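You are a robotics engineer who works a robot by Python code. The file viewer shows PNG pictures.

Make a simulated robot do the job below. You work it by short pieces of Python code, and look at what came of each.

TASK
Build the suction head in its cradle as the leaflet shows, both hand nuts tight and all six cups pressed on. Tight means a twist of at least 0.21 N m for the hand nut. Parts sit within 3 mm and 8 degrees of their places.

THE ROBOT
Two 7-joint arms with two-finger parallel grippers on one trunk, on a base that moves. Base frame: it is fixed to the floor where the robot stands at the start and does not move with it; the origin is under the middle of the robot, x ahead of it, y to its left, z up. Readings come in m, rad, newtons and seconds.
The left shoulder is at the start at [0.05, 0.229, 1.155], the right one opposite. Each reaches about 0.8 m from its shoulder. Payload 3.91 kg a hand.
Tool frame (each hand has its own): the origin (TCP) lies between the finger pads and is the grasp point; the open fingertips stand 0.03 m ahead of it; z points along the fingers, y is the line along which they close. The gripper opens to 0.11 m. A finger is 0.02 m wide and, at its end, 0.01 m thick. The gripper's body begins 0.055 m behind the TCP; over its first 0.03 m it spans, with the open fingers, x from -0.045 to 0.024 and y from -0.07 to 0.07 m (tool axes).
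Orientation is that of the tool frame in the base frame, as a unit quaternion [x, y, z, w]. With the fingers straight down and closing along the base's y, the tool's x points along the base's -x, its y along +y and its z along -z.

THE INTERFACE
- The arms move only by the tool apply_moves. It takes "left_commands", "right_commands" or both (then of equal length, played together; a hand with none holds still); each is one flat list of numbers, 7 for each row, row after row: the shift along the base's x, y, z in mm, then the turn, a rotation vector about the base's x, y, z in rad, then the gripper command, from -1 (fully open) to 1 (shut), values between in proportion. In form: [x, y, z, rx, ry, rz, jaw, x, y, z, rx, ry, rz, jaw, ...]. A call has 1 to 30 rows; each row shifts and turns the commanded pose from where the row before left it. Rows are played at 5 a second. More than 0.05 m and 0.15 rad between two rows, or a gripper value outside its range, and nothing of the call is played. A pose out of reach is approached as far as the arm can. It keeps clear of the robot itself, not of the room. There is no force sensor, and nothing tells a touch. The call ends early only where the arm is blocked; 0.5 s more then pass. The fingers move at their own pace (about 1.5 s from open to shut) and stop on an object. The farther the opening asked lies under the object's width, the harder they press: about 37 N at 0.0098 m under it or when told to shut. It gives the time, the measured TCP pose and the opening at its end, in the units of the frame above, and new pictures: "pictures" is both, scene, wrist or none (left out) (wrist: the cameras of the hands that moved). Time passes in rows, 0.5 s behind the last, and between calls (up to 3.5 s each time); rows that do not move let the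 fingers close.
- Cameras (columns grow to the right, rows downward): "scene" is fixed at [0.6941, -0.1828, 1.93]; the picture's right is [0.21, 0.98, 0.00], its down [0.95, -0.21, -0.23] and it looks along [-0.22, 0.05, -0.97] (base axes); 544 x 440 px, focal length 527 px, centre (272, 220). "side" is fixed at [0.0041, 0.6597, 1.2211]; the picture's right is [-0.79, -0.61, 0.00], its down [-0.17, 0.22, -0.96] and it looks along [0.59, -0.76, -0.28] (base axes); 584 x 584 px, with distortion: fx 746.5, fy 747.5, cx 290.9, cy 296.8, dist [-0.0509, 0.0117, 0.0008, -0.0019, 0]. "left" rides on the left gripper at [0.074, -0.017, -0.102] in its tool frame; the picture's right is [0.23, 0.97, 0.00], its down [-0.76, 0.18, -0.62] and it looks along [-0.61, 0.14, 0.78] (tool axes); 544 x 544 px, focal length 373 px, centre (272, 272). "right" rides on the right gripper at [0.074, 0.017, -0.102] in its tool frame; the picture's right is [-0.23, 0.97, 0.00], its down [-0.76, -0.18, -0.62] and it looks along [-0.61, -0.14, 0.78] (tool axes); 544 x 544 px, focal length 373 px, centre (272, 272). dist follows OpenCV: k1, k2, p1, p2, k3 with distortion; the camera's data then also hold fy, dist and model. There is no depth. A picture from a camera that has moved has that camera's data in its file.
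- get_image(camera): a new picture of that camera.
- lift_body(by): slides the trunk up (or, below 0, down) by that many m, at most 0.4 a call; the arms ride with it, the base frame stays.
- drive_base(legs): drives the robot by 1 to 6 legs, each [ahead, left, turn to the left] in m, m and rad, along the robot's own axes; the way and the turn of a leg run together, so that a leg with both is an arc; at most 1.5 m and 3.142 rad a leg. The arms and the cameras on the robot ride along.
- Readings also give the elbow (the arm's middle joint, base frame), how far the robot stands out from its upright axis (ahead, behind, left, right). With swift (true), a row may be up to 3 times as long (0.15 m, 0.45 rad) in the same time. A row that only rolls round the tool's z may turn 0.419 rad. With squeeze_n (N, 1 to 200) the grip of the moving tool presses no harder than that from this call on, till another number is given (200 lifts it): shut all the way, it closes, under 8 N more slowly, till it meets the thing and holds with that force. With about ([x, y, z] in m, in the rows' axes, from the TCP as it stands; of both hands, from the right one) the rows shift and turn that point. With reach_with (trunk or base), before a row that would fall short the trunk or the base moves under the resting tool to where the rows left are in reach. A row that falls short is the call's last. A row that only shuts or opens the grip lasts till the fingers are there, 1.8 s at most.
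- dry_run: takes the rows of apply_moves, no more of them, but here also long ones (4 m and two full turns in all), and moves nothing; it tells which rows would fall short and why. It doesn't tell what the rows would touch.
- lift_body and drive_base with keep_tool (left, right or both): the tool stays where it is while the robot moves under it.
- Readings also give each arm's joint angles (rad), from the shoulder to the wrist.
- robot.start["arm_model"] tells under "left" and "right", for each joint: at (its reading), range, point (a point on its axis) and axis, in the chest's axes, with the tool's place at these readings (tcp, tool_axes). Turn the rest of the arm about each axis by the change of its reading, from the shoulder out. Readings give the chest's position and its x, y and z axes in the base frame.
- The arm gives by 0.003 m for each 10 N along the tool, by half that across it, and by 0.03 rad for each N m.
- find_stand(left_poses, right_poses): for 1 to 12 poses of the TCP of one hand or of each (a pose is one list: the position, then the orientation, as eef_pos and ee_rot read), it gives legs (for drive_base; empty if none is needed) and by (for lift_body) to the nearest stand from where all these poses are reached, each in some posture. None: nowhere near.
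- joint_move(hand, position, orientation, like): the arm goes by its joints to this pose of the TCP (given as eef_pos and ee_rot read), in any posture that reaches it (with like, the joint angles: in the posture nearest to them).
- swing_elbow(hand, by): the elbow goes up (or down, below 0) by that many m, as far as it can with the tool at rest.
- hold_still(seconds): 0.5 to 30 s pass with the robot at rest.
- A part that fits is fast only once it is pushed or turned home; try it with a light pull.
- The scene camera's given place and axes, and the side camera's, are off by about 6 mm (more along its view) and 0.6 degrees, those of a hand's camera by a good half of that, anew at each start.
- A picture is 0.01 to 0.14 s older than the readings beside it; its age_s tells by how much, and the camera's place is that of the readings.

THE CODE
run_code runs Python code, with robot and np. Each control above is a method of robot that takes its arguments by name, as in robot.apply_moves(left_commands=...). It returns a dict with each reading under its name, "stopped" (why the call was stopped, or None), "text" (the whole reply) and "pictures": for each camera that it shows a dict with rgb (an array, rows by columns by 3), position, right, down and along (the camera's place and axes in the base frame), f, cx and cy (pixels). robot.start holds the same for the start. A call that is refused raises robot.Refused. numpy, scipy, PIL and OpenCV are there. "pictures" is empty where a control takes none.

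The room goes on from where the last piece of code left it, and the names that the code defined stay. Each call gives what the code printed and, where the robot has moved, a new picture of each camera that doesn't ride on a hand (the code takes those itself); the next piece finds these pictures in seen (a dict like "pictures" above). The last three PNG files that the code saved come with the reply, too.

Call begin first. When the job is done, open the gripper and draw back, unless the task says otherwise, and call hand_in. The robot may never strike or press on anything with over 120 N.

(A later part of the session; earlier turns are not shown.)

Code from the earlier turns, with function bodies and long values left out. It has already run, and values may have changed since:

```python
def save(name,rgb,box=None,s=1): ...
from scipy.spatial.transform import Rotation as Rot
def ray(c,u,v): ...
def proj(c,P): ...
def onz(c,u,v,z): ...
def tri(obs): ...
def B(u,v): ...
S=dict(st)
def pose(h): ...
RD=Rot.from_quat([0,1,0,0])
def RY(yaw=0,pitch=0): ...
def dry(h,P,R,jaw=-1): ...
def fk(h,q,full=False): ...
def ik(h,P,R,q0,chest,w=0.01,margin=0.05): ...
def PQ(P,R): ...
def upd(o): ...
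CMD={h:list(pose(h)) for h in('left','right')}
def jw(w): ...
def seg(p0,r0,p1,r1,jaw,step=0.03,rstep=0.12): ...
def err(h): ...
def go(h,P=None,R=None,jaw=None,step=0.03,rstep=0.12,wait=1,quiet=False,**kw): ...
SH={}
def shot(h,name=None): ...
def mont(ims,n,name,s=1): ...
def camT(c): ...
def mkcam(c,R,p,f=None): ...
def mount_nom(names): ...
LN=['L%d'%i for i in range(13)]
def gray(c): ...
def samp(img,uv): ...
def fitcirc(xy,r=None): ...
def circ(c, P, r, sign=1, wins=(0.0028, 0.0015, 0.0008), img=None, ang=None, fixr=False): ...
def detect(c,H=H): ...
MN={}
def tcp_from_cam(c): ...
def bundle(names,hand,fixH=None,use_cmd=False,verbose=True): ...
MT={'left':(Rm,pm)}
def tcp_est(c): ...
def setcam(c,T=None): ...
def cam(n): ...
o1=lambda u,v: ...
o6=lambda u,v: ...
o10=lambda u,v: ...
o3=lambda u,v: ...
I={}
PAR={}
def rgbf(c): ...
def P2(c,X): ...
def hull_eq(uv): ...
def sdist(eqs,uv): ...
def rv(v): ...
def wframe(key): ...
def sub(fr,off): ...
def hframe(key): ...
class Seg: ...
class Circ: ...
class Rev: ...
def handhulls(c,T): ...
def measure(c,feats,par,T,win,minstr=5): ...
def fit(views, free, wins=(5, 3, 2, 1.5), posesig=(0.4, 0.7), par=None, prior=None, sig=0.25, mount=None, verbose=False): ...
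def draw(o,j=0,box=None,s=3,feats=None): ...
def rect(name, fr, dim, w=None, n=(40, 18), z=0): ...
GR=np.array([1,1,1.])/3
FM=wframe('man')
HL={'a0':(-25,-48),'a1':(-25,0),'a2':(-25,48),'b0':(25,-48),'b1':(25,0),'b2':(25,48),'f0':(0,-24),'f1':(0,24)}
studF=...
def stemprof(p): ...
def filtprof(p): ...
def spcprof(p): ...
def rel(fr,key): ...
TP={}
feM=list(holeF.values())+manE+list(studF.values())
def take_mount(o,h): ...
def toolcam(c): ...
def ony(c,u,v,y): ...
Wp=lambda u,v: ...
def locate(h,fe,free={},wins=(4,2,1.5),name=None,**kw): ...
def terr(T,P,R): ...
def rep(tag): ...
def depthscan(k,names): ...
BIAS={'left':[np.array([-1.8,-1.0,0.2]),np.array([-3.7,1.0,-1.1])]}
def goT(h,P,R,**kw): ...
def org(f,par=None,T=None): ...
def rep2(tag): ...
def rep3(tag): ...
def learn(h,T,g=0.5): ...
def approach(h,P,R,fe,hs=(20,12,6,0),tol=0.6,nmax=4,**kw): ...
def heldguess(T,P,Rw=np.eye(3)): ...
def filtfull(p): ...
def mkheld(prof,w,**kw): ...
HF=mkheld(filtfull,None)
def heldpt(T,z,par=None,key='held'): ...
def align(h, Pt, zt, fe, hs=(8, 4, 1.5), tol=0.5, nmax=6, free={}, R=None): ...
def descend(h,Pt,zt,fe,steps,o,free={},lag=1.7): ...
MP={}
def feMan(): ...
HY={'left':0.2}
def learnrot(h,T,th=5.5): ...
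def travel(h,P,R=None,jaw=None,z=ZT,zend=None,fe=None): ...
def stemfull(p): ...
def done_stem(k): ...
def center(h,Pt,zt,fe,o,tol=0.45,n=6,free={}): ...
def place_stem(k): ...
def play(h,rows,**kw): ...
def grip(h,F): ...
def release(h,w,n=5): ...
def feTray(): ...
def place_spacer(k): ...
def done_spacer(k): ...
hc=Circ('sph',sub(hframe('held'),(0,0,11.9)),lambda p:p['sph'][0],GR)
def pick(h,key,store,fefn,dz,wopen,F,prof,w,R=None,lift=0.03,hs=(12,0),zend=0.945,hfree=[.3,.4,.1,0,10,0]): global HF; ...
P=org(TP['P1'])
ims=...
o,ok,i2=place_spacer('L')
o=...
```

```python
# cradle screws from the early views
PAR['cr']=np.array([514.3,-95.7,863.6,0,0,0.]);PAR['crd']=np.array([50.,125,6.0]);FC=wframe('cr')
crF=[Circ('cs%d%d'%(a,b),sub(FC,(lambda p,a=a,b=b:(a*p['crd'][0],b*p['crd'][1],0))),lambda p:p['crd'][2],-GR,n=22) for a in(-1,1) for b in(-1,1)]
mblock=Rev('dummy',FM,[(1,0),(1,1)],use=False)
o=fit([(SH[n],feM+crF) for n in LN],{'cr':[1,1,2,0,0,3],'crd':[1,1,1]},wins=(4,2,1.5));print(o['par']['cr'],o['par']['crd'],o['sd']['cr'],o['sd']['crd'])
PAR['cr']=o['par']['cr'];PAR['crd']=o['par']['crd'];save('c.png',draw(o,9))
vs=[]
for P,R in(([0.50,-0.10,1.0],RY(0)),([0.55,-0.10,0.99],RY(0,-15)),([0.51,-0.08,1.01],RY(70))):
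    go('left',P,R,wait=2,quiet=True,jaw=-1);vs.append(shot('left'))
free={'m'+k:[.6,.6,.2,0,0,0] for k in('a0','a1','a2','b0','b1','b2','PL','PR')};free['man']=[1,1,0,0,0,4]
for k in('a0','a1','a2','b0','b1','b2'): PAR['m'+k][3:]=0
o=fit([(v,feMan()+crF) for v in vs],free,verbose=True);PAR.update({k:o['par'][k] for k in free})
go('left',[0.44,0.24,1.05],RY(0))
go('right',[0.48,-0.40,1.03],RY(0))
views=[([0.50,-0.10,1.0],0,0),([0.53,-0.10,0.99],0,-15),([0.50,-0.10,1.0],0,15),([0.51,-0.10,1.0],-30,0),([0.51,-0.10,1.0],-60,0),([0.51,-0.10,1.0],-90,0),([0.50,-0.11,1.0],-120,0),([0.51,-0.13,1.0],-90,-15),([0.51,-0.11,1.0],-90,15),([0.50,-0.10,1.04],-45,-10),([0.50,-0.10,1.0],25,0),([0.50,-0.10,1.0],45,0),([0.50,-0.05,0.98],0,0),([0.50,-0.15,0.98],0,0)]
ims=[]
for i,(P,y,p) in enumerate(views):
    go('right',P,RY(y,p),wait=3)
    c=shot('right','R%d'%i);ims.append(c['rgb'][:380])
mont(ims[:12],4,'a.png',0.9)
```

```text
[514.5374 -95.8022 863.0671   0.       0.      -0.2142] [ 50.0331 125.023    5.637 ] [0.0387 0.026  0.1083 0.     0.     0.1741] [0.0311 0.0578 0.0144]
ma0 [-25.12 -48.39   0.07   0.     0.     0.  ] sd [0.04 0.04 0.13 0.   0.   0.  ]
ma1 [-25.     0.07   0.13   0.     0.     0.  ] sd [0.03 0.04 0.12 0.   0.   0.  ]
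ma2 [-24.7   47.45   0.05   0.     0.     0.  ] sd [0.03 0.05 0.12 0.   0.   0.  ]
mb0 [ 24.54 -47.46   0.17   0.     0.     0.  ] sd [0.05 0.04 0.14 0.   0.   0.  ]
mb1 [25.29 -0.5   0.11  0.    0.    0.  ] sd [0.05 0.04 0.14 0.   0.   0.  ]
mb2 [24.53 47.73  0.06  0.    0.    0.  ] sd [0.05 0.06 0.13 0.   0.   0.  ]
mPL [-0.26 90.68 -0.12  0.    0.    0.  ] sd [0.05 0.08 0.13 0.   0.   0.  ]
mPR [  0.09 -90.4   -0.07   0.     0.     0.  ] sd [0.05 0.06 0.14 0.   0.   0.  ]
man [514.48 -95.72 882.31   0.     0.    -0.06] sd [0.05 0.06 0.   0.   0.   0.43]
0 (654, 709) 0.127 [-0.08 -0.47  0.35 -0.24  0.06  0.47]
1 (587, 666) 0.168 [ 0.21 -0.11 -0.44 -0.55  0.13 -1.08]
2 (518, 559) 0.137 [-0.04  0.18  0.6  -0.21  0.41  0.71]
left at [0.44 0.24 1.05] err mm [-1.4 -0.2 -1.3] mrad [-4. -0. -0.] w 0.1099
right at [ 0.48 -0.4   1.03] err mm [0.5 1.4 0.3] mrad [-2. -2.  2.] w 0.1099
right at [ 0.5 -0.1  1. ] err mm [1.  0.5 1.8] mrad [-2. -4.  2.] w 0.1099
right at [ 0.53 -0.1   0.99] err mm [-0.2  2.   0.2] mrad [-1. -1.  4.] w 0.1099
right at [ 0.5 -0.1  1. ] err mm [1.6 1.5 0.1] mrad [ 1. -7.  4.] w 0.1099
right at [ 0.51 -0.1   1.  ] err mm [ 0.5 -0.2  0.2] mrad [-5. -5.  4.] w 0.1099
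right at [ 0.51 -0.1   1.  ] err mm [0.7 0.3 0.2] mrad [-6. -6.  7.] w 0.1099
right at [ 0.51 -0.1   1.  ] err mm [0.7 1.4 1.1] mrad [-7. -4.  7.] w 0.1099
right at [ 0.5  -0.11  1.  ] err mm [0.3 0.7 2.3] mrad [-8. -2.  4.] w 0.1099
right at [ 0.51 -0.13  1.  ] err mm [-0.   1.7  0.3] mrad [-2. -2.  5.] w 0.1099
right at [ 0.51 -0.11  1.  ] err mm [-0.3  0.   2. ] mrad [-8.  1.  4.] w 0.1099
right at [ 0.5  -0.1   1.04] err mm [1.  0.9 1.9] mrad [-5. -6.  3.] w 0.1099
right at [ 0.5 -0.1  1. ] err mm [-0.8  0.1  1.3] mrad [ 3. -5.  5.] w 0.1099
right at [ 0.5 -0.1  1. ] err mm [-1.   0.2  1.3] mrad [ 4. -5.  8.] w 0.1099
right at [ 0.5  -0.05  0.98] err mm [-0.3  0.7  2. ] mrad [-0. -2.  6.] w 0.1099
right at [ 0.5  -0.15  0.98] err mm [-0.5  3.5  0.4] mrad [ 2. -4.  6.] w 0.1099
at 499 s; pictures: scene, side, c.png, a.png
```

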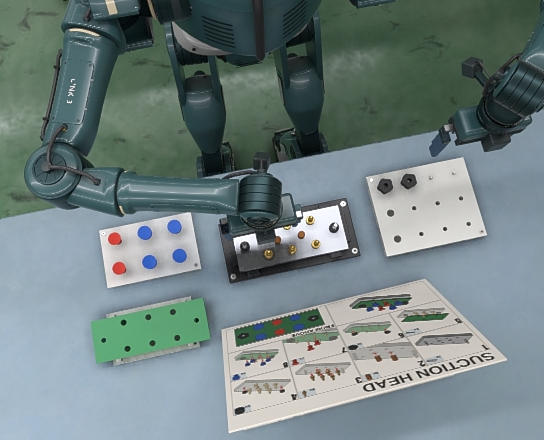

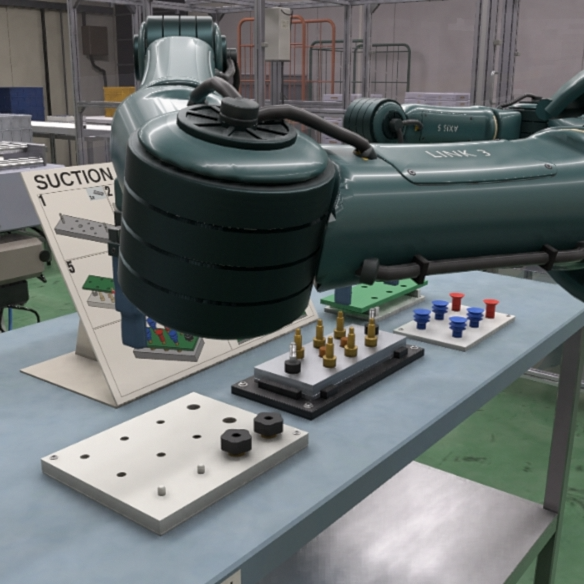

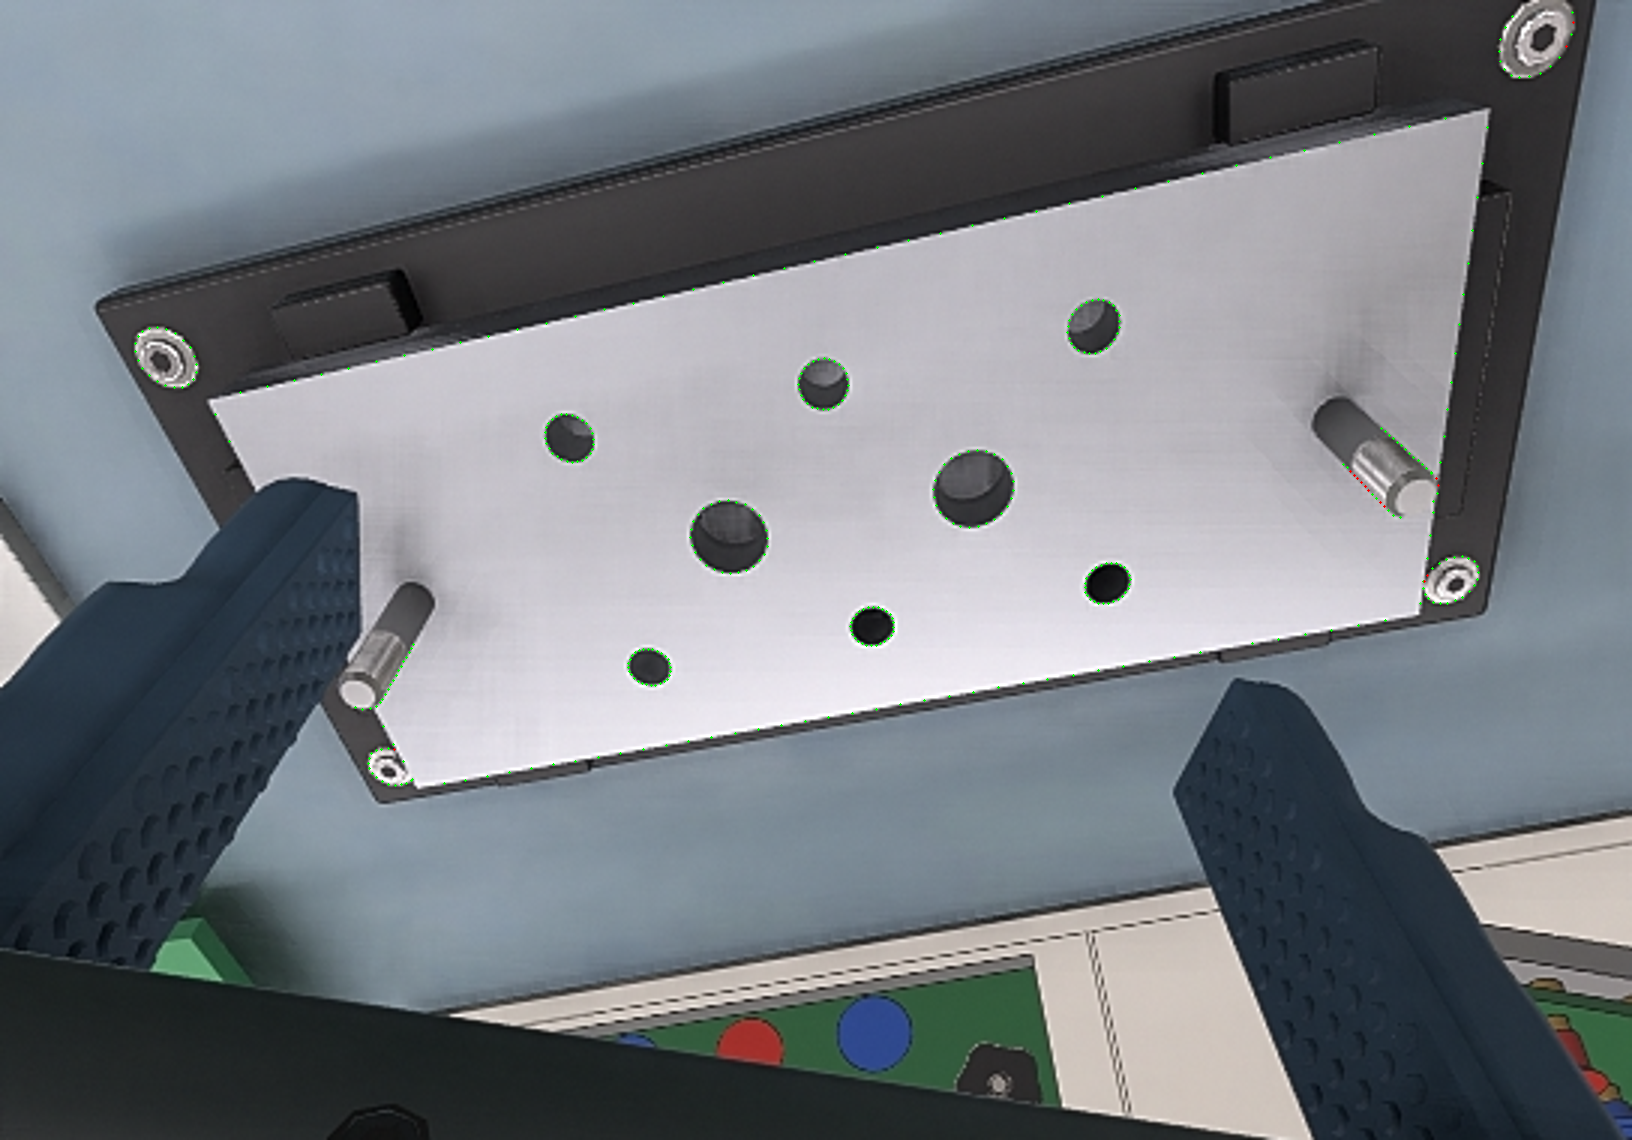

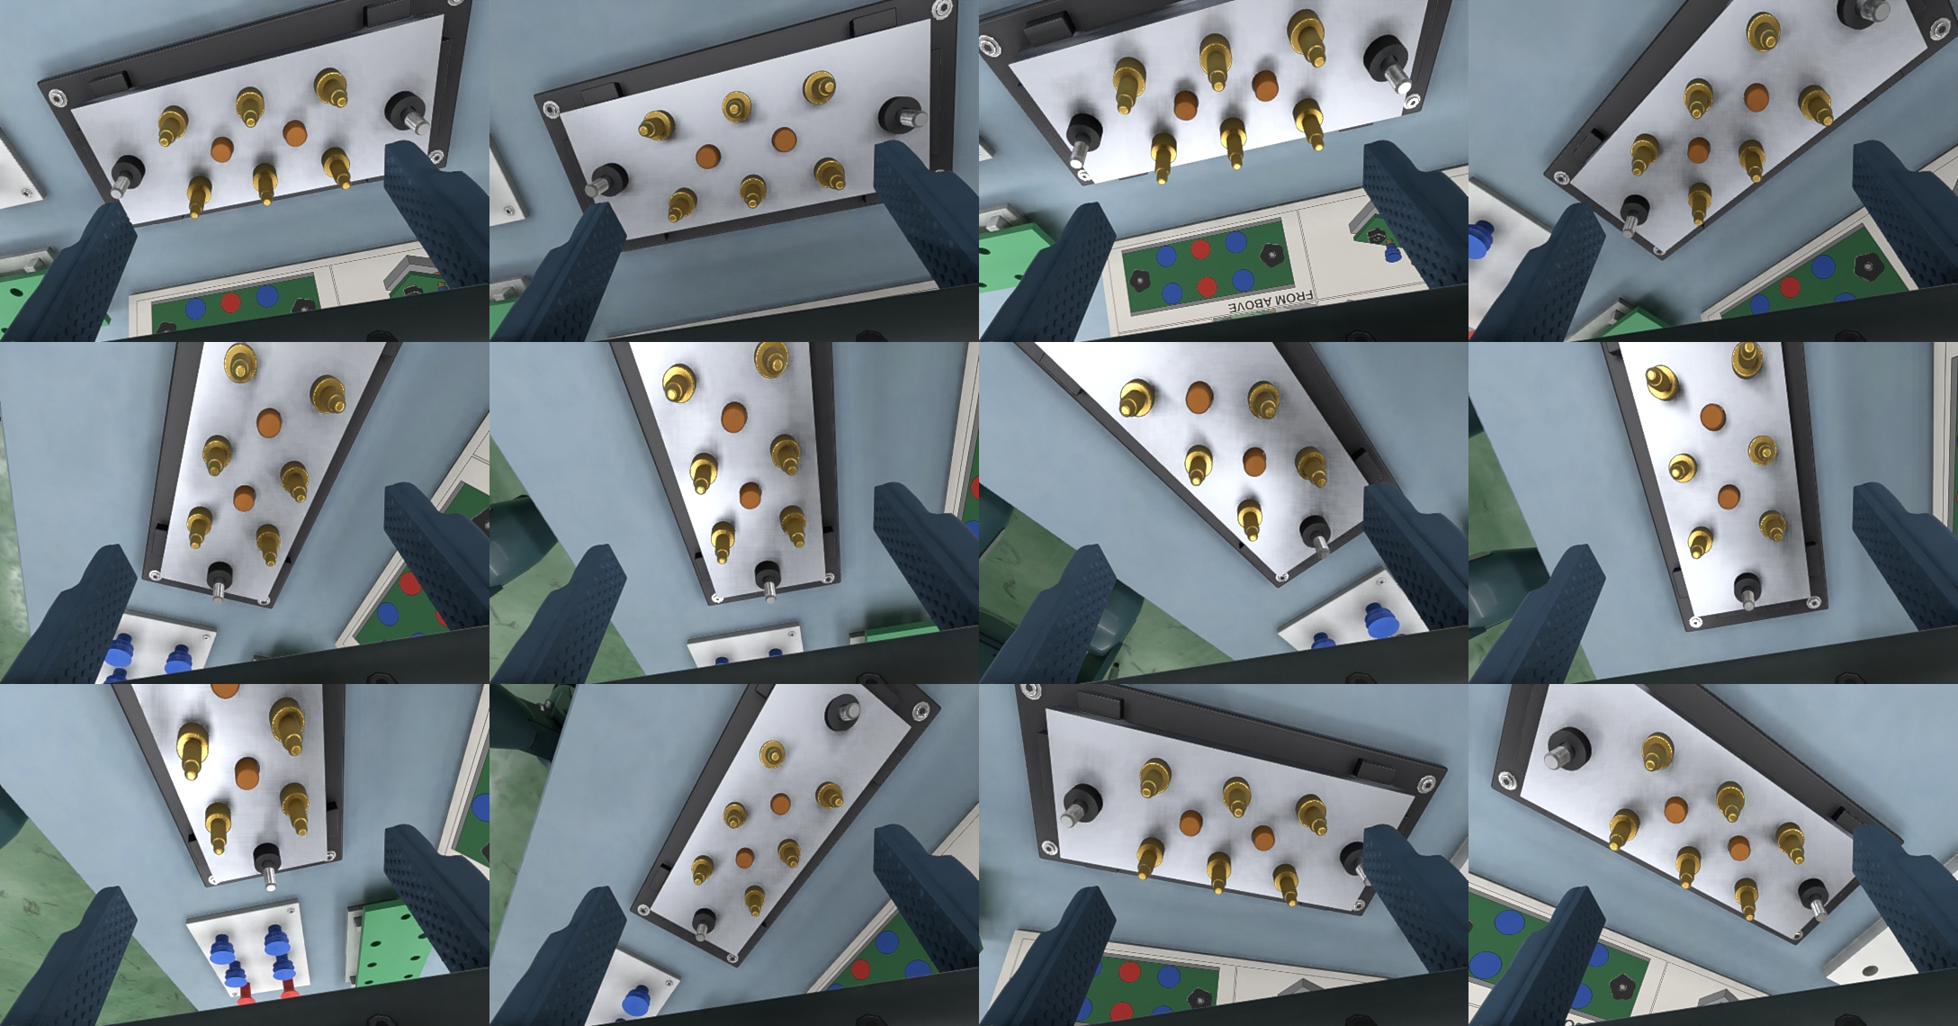

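```python
RN=['R%d'%i for i in range(14)]
rs,ps=mount_nom(RN);print(ps.mean(0)*1000)
MN['right']=(rs.mean(),np.array([0.0743,0.0168,-0.1015]));MT['right']=MN['right']
o=fit([(SH[n],feMan()+crF) for n in RN],{'mnt':[5,5,5,8,8,8]},wins=(12,9,6,4,2,1.5),verbose=True)
take_mount(o,'right')
for j,n in enumerate(RN): SH[n]['T']=o['T'][j]
print(np.mean([terr(SH[n]['T'],*SH[n]['cmd']) for n in RN],0))
BIAS['right']=list(np.mean([terr(SH[n]['T'],*SH[n]['cmd']) for n in RN],0))
save('c.png',draw(o,12))
go('right',[0.50,-0.15,1.02],RY(0),quiet=True)
views=[([0.47,-0.37,1.0],0,0),([0.50,-0.37,0.98],0,-18),([0.42,-0.37,0.96],0,30),([0.46,-0.33,0.96],0,0),([0.47,-0.38,1.0],-90,0),([0.47,-0.32,0.97],-90,30),([0.60,-0.40,1.02],0,0),([0.64,-0.42,1.02],0,-15),([0.58,-0.40,0.97],0,25),([0.62,-0.42,1.02],-45,0),([0.628,-0.41,1.0],-90,0),([0.628,-0.40,0.96],-90,0)]
ims=[]
for i,(P,y,p) in enumerate(views):
    go('right',P,RY(y,p),wait=3)
    c=shot('right','C%d'%i);ims.append(c['rgb'][:380])
mont(ims[:6],3,'a.png');mont(ims[6:],3,'b.png')
```

```text
[  73.402    17.9698 -102.5485]
mnt [-2.06 -3.    5.42 -3.8   1.06  1.96] sd [0.12 0.12 0.11 0.29 0.25 0.21]
0 (675, 720) 0.166 [-0.27  0.12  0.35 -0.84 -0.25  1.17]
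1 (597, 658) 0.164 [-0.52  0.36 -0.01  0.51 -0.1  -0.69]
2 (741, 802) 0.184 [-0.52  0.04  0.53 -0.01  0.11  0.17]
3 (643, 697) 0.166 [-0.95  0.38  0.37 -0.2   0.04  0.67]
4 (588, 630) 0.162 [-1.12 -0.06  0.57  0.21  0.04  0.43]
5 (571, 616) 0.168 [-1.07 -0.84 -0.28 -0.42  0.14 -0.84]
6 (504, 532) 0.167 [-1.19 -0.75 -0.75  0.2  -0.04  0.06]
7 (523, 590) 0.176 [ 0.07 -0.98  0.61 -0.62 -0.21 -0.98]
8 (483, 508) 0.145 [ 0.05 -0.51 -0.21  0.17 -0.01  0.53]
9 (645, 720) 0.178 [-0.37 -0.05 -0.31  0.    0.06  0.14]
10 (694, 741) 0.153 [-0.07  1.08 -0.48 -0.29  0.09  0.36]
11 (674, 741) 0.168 [-0.83  0.97 -0.32 -0.12  0.58 -0.17]
12 (661, 716) 0.173 [-0.61  0.48 -0.41  0.13 -0.24 -1.01]
13 (561, 593) 0.149 [-0.34 -0.25  0.24 -0.31  0.26 -0.06]
mount [ 72.2362  13.8017 -96.075 ]
[[ 0.3513  1.3162  1.5149]
 [-2.6833 -3.9868  4.9452]]
right at [ 0.47 -0.37  1.  ] err mm [-3.4 -1.5  0.1] mrad [ 2. -4.  6.] w 0.1099
right at [ 0.5  -0.37  0.98] err mm [-1.   1.   0.7] mrad [ 1. -3.  4.] w 0.1099
right at [ 0.42 -0.37  0.96] err mm [1.7 1.8 1.5] mrad [ 0. 18.  6.] w 0.1099
right at [ 0.46 -0.33  0.96] err mm [1.9 1.  0.3] mrad [-0. 22.  2.] w 0.1099
right at [ 0.47 -0.38  1.  ] err mm [2.2 0.6 1.3] mrad [18.  4.  7.] w 0.1099
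right at [ 0.47 -0.32  0.97] err mm [2.5 0.7 2. ] mrad [16. -1.  2.] w 0.1099
right at [ 0.6  -0.4   1.02] err mm [2.9 0.8 1.9] mrad [ 4. 22.  4.] w 0.1099
right at [ 0.64 -0.42  1.02] err mm [2.6 0.7 2. ] mrad [ 1. 19.  6.] w 0.1099
right at [ 0.58 -0.4   0.97] err mm [2.5 0.4 1.2] mrad [ 3. 22.  3.] w 0.1099
right at [ 0.62 -0.42  1.02] err mm [2.2 1.2 2.6] mrad [17. 10.  6.] w 0.1099
right at [ 0.628 -0.41   1.   ] err mm [ 1.9  0.7 -0.1] mrad [17. -3.  6.] w 0.1099
right at [ 0.628 -0.4    0.96 ] err mm [3.5 0.5 1.2] mrad [17. -3.  7.] w 0.1099
at 525 s; pictures: scene, side, c.png, a.png, b.png
```

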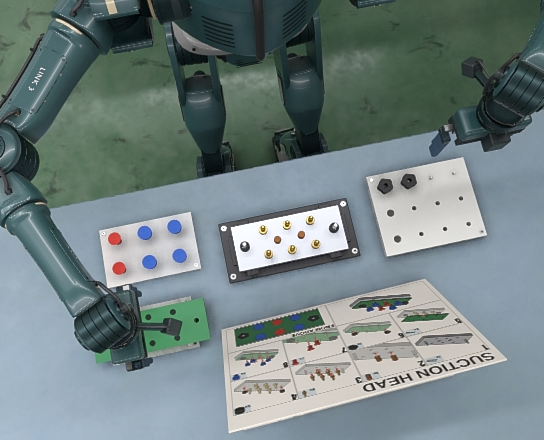

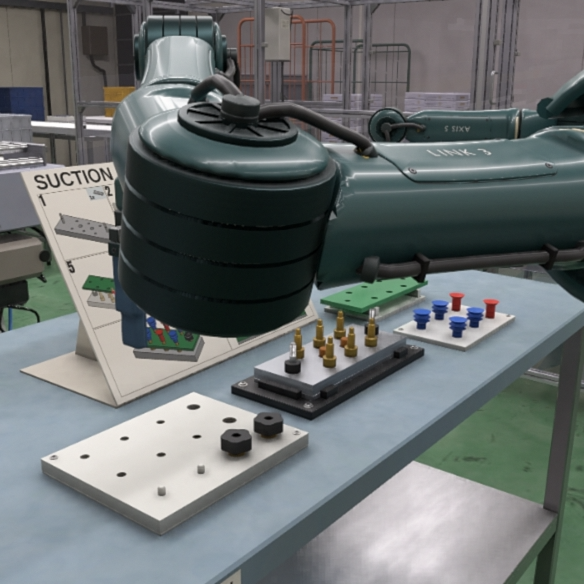

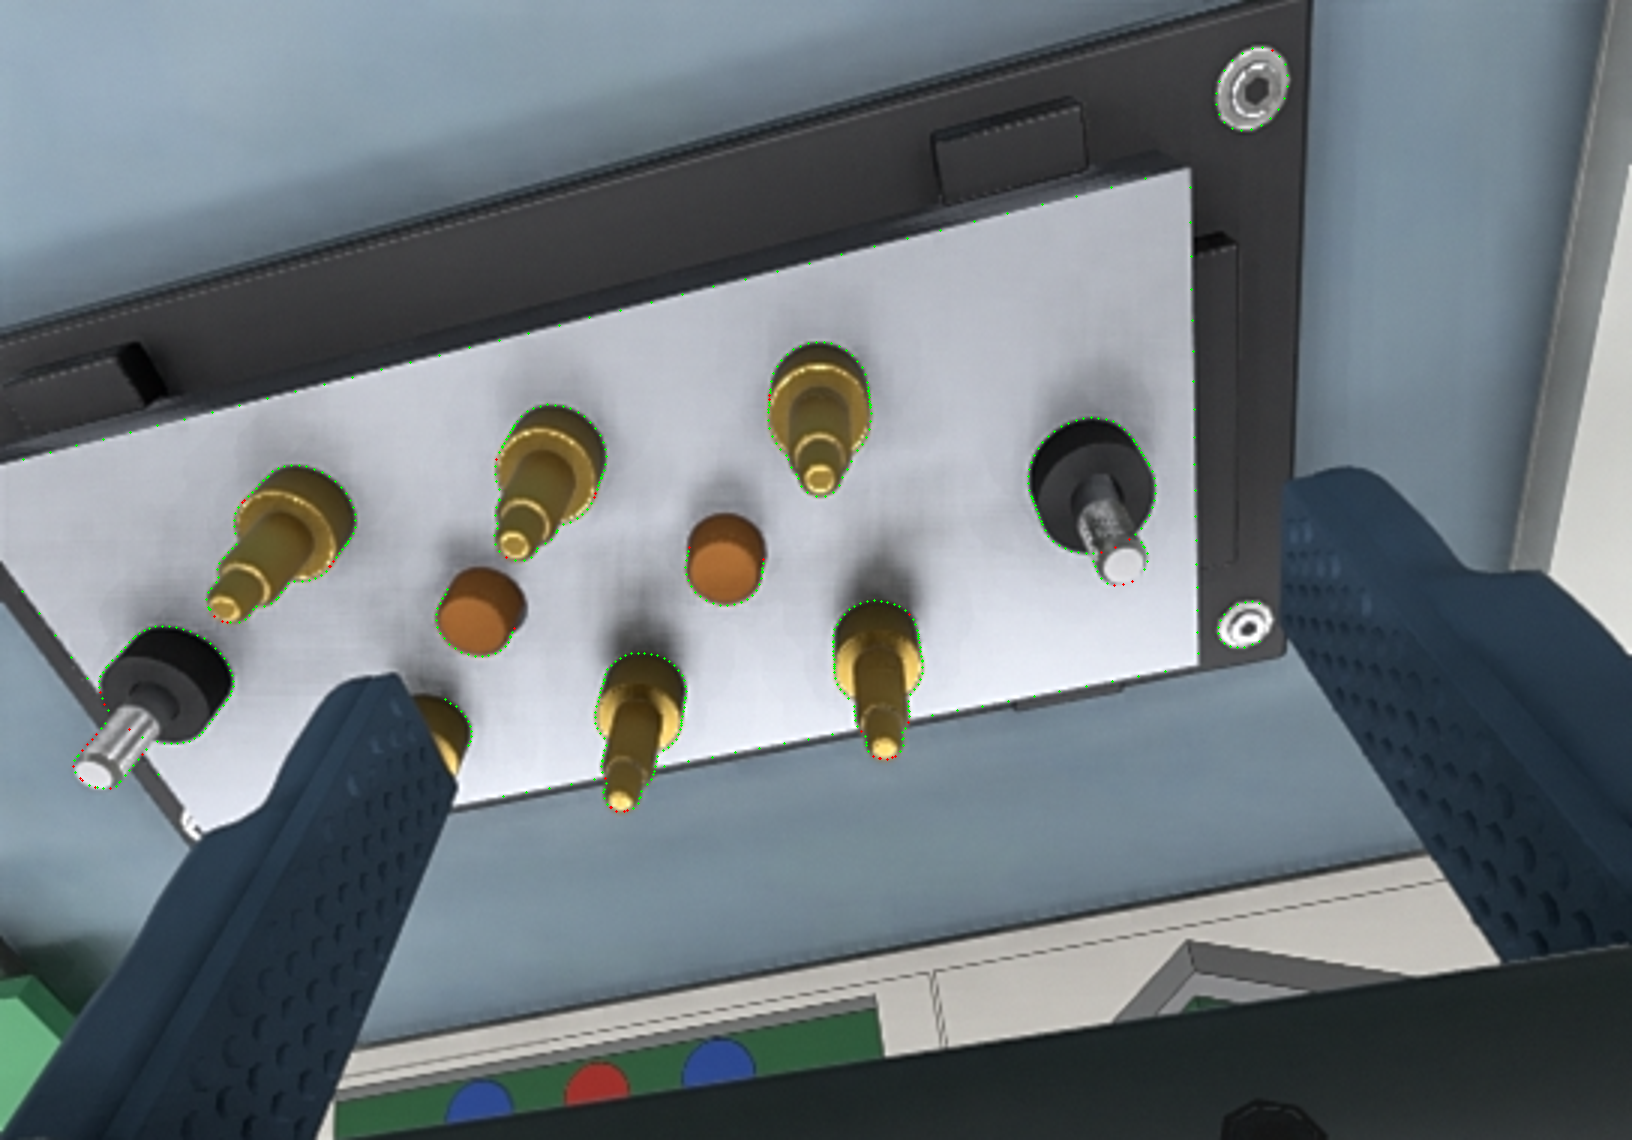

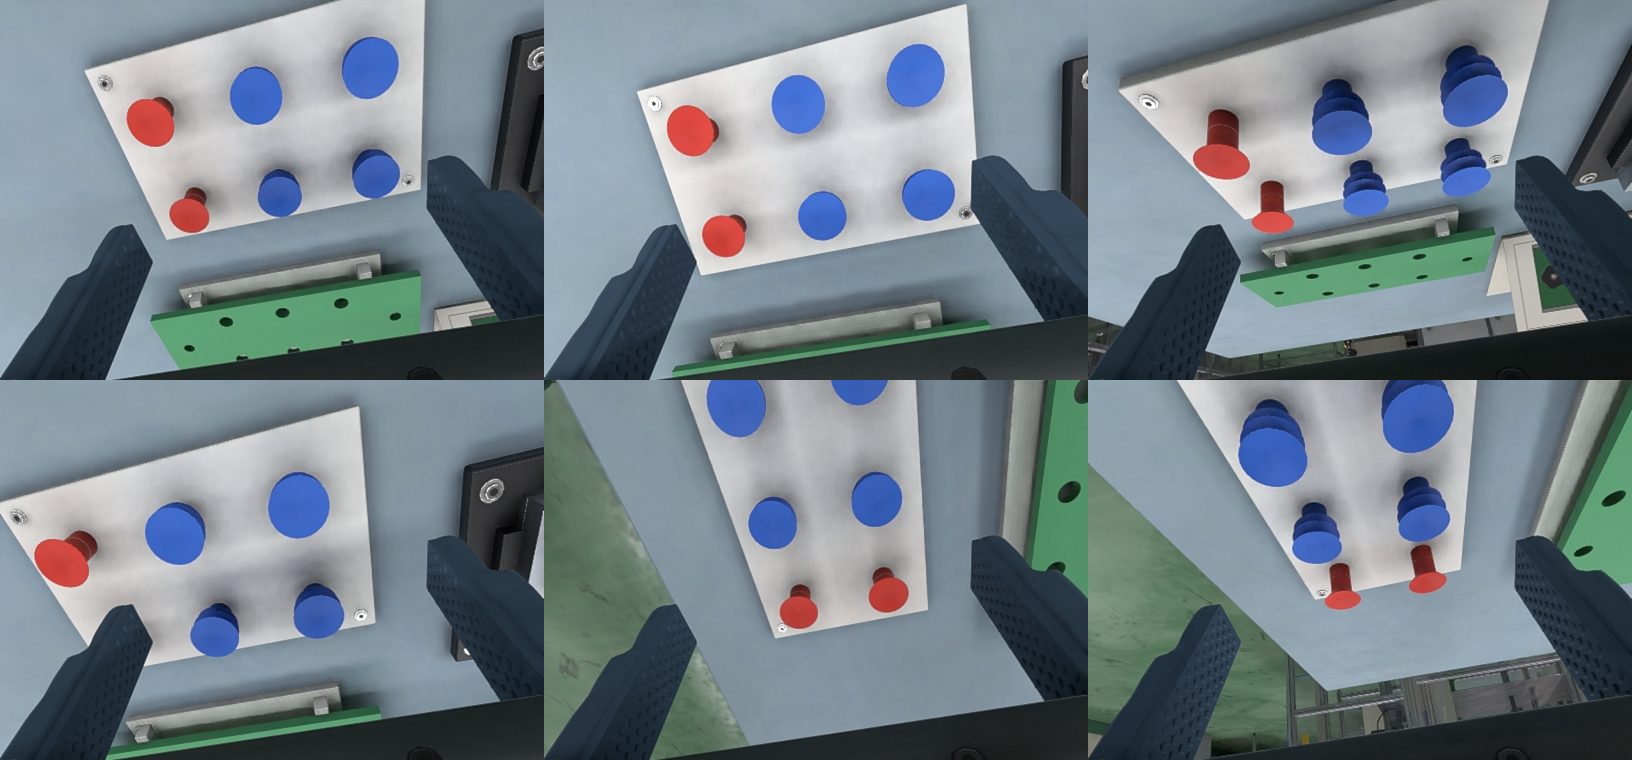

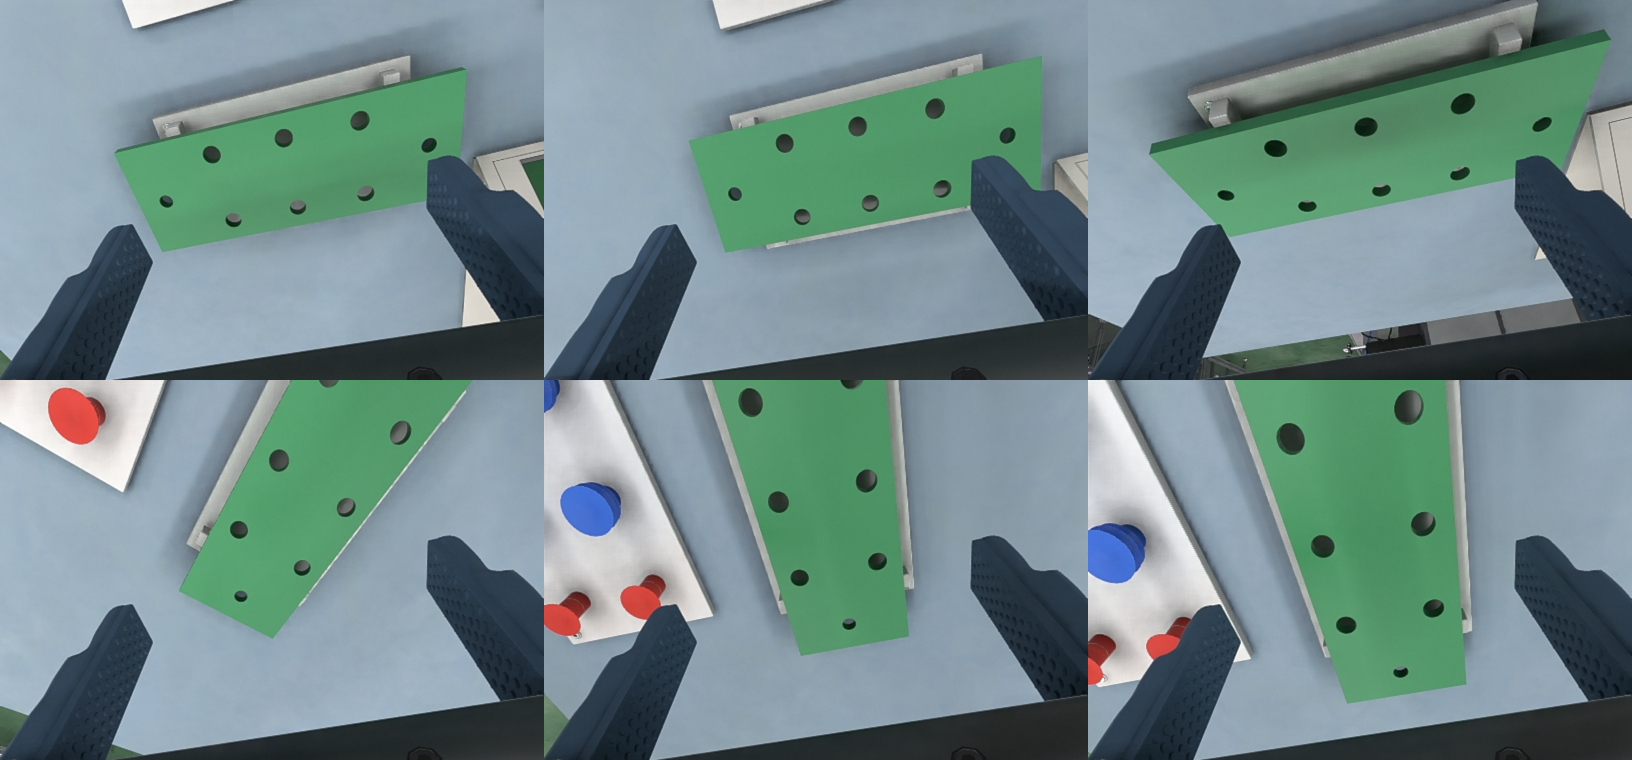

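```python
o=fit([(SH[n],feMan()) for n in RN],{'mnt':[2,2,0.5,3,3,3],'man':[2,2,2,0,0,3]},wins=(3,2,1.5),verbose=True)
take_mount(o,'right')
def learnrot(h,T,th=5.0):
    e=terr(T,*CMD[h])[1]-BIAS[h][1]
    CMD[h][1]=Rot.from_rotvec(np.where(np.abs(e)>th,e*0.9,0)*1e-3)*CMD[h][1]
for h in BIAS:
    if h=='left': CMD[h][1]=Rot.from_rotvec(BIAS[h][1]*1e-3)*CMD[h][1]
    BIAS[h][1]=np.zeros(3)
learnrot('right',pose('right'))
oc=lambda k,u,v:(cam('C%d'%k),u-544*(k%3),v-380*((k%6)//3))
for k,ob in dict(pR=[oc(6,166,201),oc(7,735,194),oc(10,849,624),oc(11,1401,672),oc(9,241,596)],pL=[oc(6,429,145),oc(7,1007,135),oc(8,1542,124)],pc0=[oc(6,115,151),oc(7,689,141),oc(10,801,656),oc(11,1348,703)],pc1=[oc(6,162,252),oc(7,725,253),oc(10,908,636),oc(11,1466,684)],
  t00=[oc(0,85,71),oc(1,637,91),oc(2,1119,87),oc(4,776,638)],t10=[oc(0,168,239),oc(1,702,274),oc(4,928,609)],t01=[oc(1,966,5),oc(3,358,407)],t11=[oc(0,420,189),oc(3,375,623)],
  r0=[oc(0,150,123),oc(1,690,131),oc(4,799,612),oc(2,1221,162)],r1=[oc(0,189,215),oc(1,723,236),oc(4,888,594),oc(2,1272,222)],b0=[oc(0,255,97),oc(1,798,104),oc(4,772,524),oc(2,1342,133)],b3=[oc(0,376,176),oc(1,929,195),oc(2,1466,180),oc(3,319,615)]).items():
    I[k],e=tri(ob);print(k,I[k]*1000,np.round(np.array(e)*1000,1))
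save('a.png',SH['C2']['rgb'],(60,20,460,320),4);save('b.png',robot.get_image(camera='side')['pictures']['side']['rgb'],(380,270,530,360),10)
```

```text
mnt [-0.62  0.26 -0.1   0.25  0.64 -0.46] sd [0.16 0.18 0.41 0.32 0.91 1.09]
man [515.52 -95.7  882.39   0.     0.     0.64] sd [0.15 0.15 0.41 0.   0.   1.38]
0 (647, 688) 0.165 [ 0.16 -0.22  0.34 -0.97 -0.4   1.14]
1 (558, 614) 0.165 [-0.09  0.02  0.14  0.43 -0.22 -0.55]
2 (701, 750) 0.182 [-0.05 -0.28  0.37 -0.1  -0.1   0.11]
3 (588, 638) 0.164 [-0.62  0.37  0.41 -0.06  0.03  0.85]
4 (556, 595) 0.159 [-0.7   0.29  0.58  0.2  -0.02  0.34]
5 (539, 582) 0.162 [-0.42 -0.26 -0.31 -0.17 -0.06 -0.92]
6 (489, 516) 0.162 [-0.19 -0.06 -0.77  0.37 -0.22 -0.02]
7 (482, 546) 0.173 [ 0.72 -0.41  0.71 -0.27 -0.4  -1.01]
8 (453, 477) 0.143 [ 0.73  0.04 -0.36  0.34 -0.19  0.43]
9 (586, 657) 0.175 [-0.05  0.11 -0.18 -0.01  0.03  0.24]
10 (628, 670) 0.156 [ 0.55  0.54 -0.48 -0.48 -0.25  0.37]
11 (639, 703) 0.165 [ 0.02  0.31 -0.32 -0.11  0.34 -0.24]
12 (623, 679) 0.167 [-0.23  0.14 -0.33  0.24 -0.15 -0.75]
13 (516, 547) 0.152 [ 0.13 -0.59  0.21 -0.34  0.11 -0.15]
mount [ 71.6142  14.0578 -96.1724]
pR [ 635.603  -485.5519  879.7362] [0.5 0.3 0.3 0.6 0.4]
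pL [ 635.6061 -304.9556  879.0824] [0.3 0.4 0.3]
pc0 [ 595.6542 -505.6309  878.8725] [1.7 0.5 0.6 1. ]
pc1 [ 675.473  -505.6379  879.6579] [0.2 0.7 0.7 0.2]
t00 [ 415.8849 -470.1775  856.6187] [0.5 0.3 0.8 0.5]
t10 [ 535.1509 -469.5949  856.5679] [0.1 0.3 0.4]
t01 [ 416.5386 -280.6517  857.4954] [0.2 0.2]
t11 [ 534.8583 -280.8672  857.9139] [0.5 0.5]
r0 [ 445.286  -435.3812  884.6572] [1.  0.4 0.4 0.4]
r1 [ 504.9931 -435.1093  884.7237] [1.  0.4 0.8 0.5]
b0 [ 445.0159 -375.0462  884.6741] [1.3 0.4 0.7 0.6]
b3 [ 505.3029 -314.7176  883.5002] [1.1 0.5 0.7 0.2]
at 525 s; pictures: a.png, b.png
```

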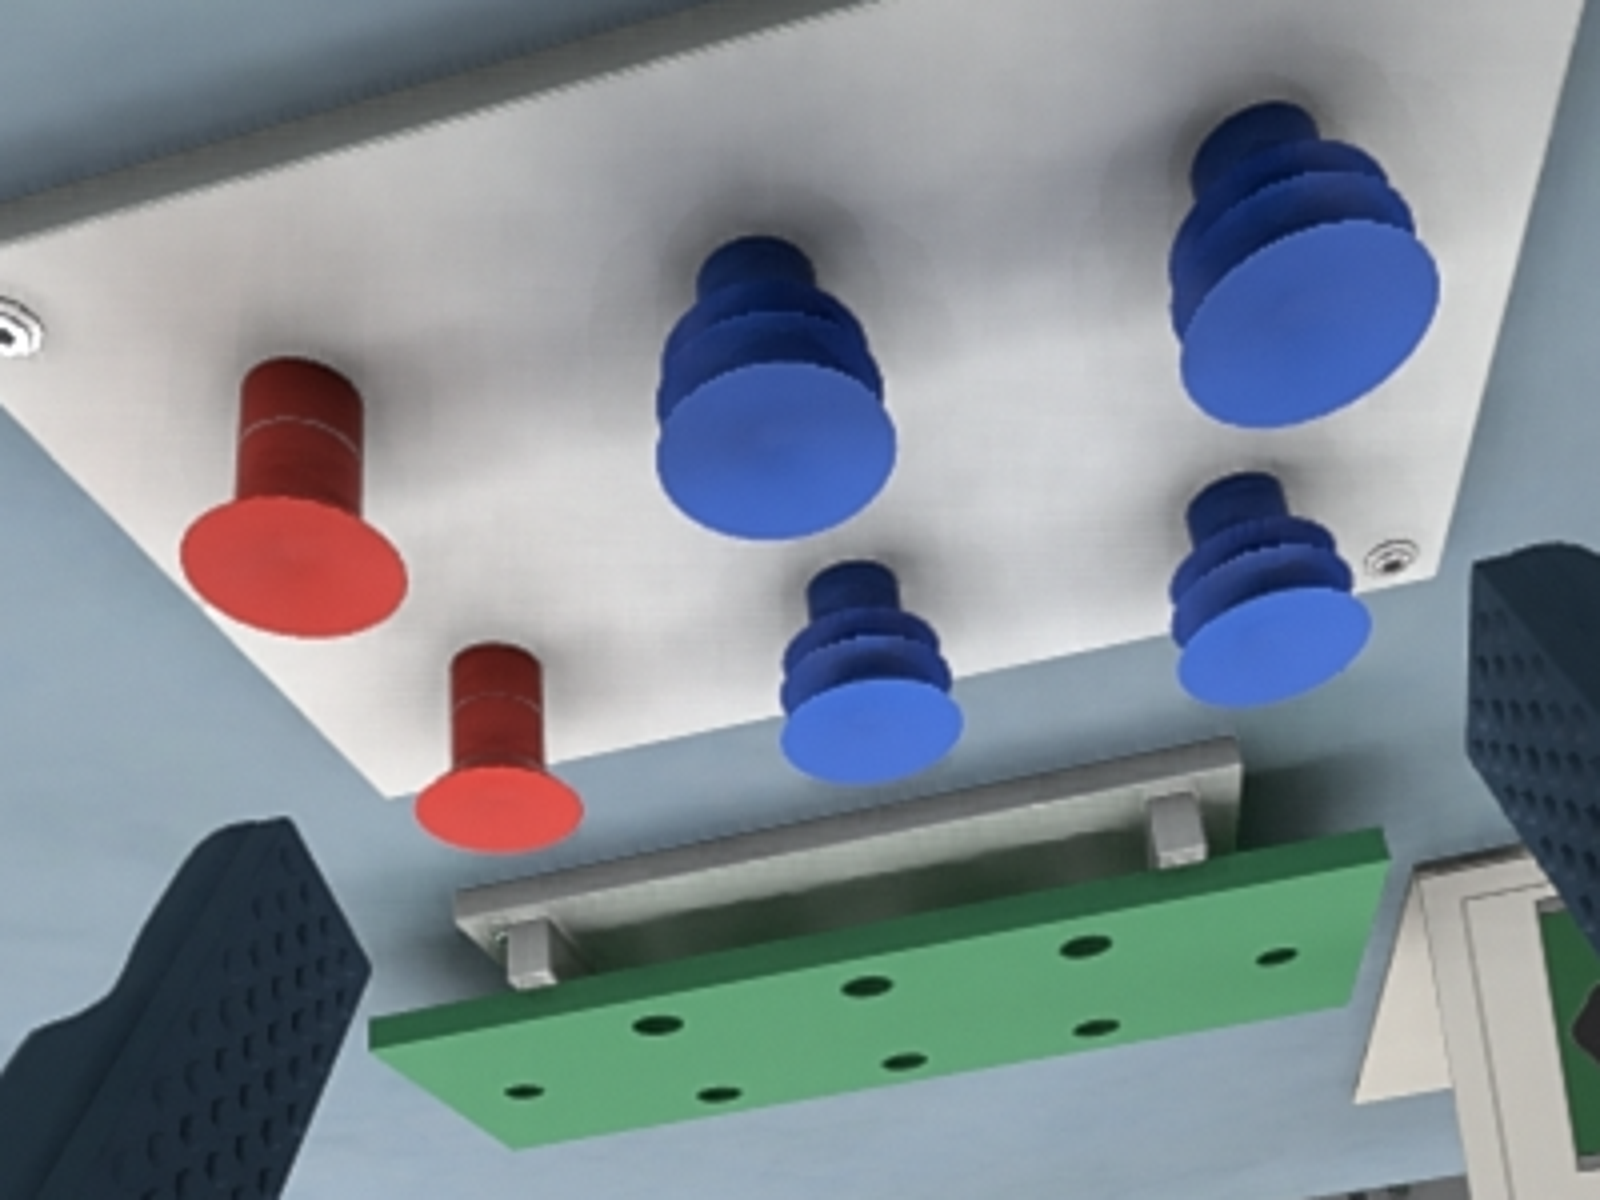

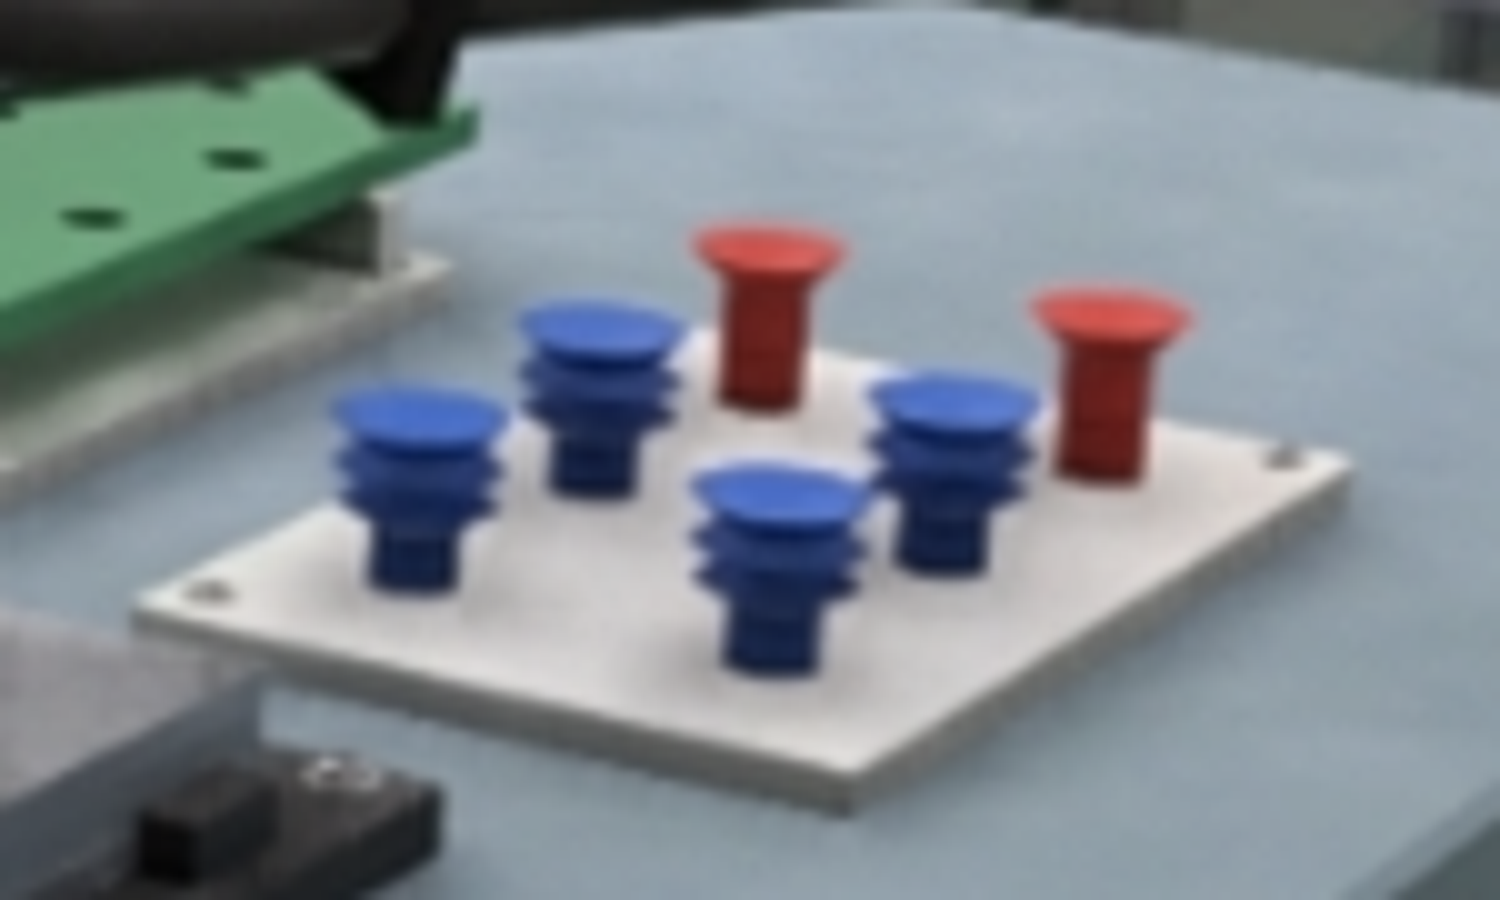

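```python
WOFF={'left':np.zeros(3),'right':np.array([1.04,0.0,0.08])*1e-3}
def tcp_est(c):
    p1,r1=c['meas'];p2,r2=tcp_from_cam(c)
    return 0.55*p1+0.45*p2-WOFF[c['hand']], Rot.concatenate([r1,r2]).mean()
PAR['pl']=np.array([634.5,-395.3,879.3,0,0,0.]);PAR['pd']=np.array([40.,110,6]);PAR['phr']=np.array([5.6,4.6])
GN=np.array([0,1.,0])
class Box:   # convex occluder
    solid=True;use=False
    def __init__(s,name,fr,dim): s.name=name;s.fr=fr;s.dim=dim
    def hulls(s,c,par,T):
        o,R=s.fr(par,T);hx,hy,z0,z1=s.dim(par)
        X=o+(np.array([[a*hx,b,z] for a in(-1,1) for b in np.linspace(-hy,hy,23) for z in(z0,z1)])*1e-3)@R.T
        X=X[(X-c['position'])@c['along']>0.01]
        return [hull_eq(P2(c,X))] if len(X)>3 else []
def plateF(fr,front=False):
    F=rect('pe',fr,lambda p:p['pd'][:2],None)
    F+=[Circ('ph'+k,sub(fr,(*v,0)),lambda p:p['phr'][0],GN) for k,v in HL.items() if k[0]!='f']
    F+=[Circ('ph'+k,sub(fr,(0,s_*90,0)),lambda p:p['phr'][1],GN) for k,s_ in(('L',1),('R',-1))]
    for f in F: f.ign=('plate',);f.front=front
    return F+[Box('plate',fr,lambda p:(p['pd'][0],p['pd'][1],-p['pd'][2],0))]
PF=plateF(wframe('pl'))
PAR['ct']=np.array([474.3,-375.2,857.,0,0,0]);PAR['cd']=np.array([60.,95]);FCT=wframe('ct')
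ctE=rect('ce',FCT,lambda p:p['cd'],-GR,n=(40,26))
PAR['red']=np.array([7,22,12.5,27.5]);PAR['blu']=np.array([7,10.5,12,14.5,13,20.5,13.5,27.5])
def redprof(p):
    a=p['red'];return [(a[0],0),(a[0],a[1]),(a[2],a[3])]
def bluprof(p):
    a=p['blu'];return [(a[0],0),(a[0],a[1]),(a[2],a[3]),(8.5,(a[3]+a[5])/2),(a[4],a[5]),(9,(a[5]+a[7])/2),(a[6],a[7])]
RW=np.array([0,0.6,0.4]);BW=np.array([0.8,0.2,0])
CP={}
for k,(x,y) in dict(r0=(-30,-60),r1=(30,-60),u0=(-30,0),u1=(30,0),u2=(-30,60),u3=(30,60)).items():
    PAR[k]=np.array([x,y,0,0,0,0.]);CP[k]=Rev(k,rel(FCT,k),redprof if k[0]=='r' else bluprof,RW if k[0]=='r' else BW)
def feCup(): return ctE+list(CP.values())
CN=['C%d'%i for i in range(12)]
free={'pl':[2,2,2,3,3,10],'pd':[1,1,0],'phr':0.5,'ct':[2,2,2,0,0,10],'cd':1,'red':[1,2,1,1],'blu':[1,2,1,2,1,2,1,1]}
for k in CP: free[k]=[1,1,0,0,0,0]
o=fit([(SH[n],feCup()+PF) for n in CN],free,wins=(5,4,3,2,1.5),verbose=True)
PAR.update({k:o['par'][k] for k in free})
for j,n in enumerate(CN): SH[n]['T']=o['T'][j]
save('a.png',draw(o,2));save('b.png',draw(o,8))
```

```text
pl [ 634.18 -395.26  879.87    1.4     2.43    0.17] sd [0.12 0.12 0.12 0.37 0.68 0.29]
pd [ 39.98 109.96   6.  ] sd [0.02 0.04 0.  ]
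phr [5.78 4.62] sd [0.01 0.02]
ct [ 474.21 -375.29  857.84    0.      0.      0.97] sd [0.12 0.12 0.14 0.   0.   0.33]
cd [59.82 94.71] sd [0.03 0.05]
red [ 7.25 21.06 12.83 27.09] sd [0.02 0.29 0.01 0.04]
blu [ 7.22 10.5  12.33 13.2  13.37 19.25 13.85 27.16] sd [0.02 2.   0.02 0.08 0.02 0.09 0.01 0.04]
r0 [-30. -60.   0.   0.   0.   0.] sd [0.03 0.04 0.   0.   0.   0.  ]
r1 [ 29.96 -60.02   0.     0.     0.     0.  ] sd [0.03 0.04 0.   0.   0.   0.  ]
u0 [-29.96  -0.03   0.     0.     0.     0.  ] sd [0.03 0.03 0.   0.   0.   0.  ]
u1 [30.01 -0.05  0.    0.    0.    0.  ] sd [0.03 0.03 0.   0.   0.   0.  ]
u2 [-29.92  59.98   0.     0.     0.     0.  ] sd [0.03 0.04 0.   0.   0.   0.  ]
u3 [30.08 59.94  0.    0.    0.    0.  ] sd [0.03 0.04 0.   0.   0.   0.  ]
0 (775, 790) 0.128 [0.58 0.64 0.03 0.07 0.46 0.44]
1 (580, 580) 0.124 [-0.45 -0.22  0.2   0.48 -0.57  0.95]
2 (985, 1016) 0.141 [ 0.08 -0.6  -0.52  0.02 -0.83 -1.01]
3 (526, 526) 0.121 [-0.71 -0.16  0.41 -0.06 -1.08 -0.18]
4 (517, 520) 0.116 [ 0.47 -0.31 -0.1  -0.37  0.21 -1.2 ]
5 (647, 649) 0.126 [ 0.68  0.02 -0.26 -0.81  0.45 -0.01]
6 (328, 331) 0.106 [-0.03  0.16  0.18 -0.21 -0.02  0.58]
7 (337, 338) 0.108 [-0.26  0.57 -0.18  0.2   0.16 -0.35]
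8 (311, 320) 0.124 [ 0.17 -0.09  0.45  0.05 -0.34 -0.15]
9 (330, 354) 0.125 [-0.13 -0.05 -0.11  0.13 -0.4  -0.31]
10 (499, 511) 0.124 [ 0.03 -0.09  0.08  0.08 -0.16  0.19]
11 (405, 415) 0.134 [-0.41  0.13 -0.24  0.3   0.36  0.72]
at 525 s; pictures: a.png, b.png
```

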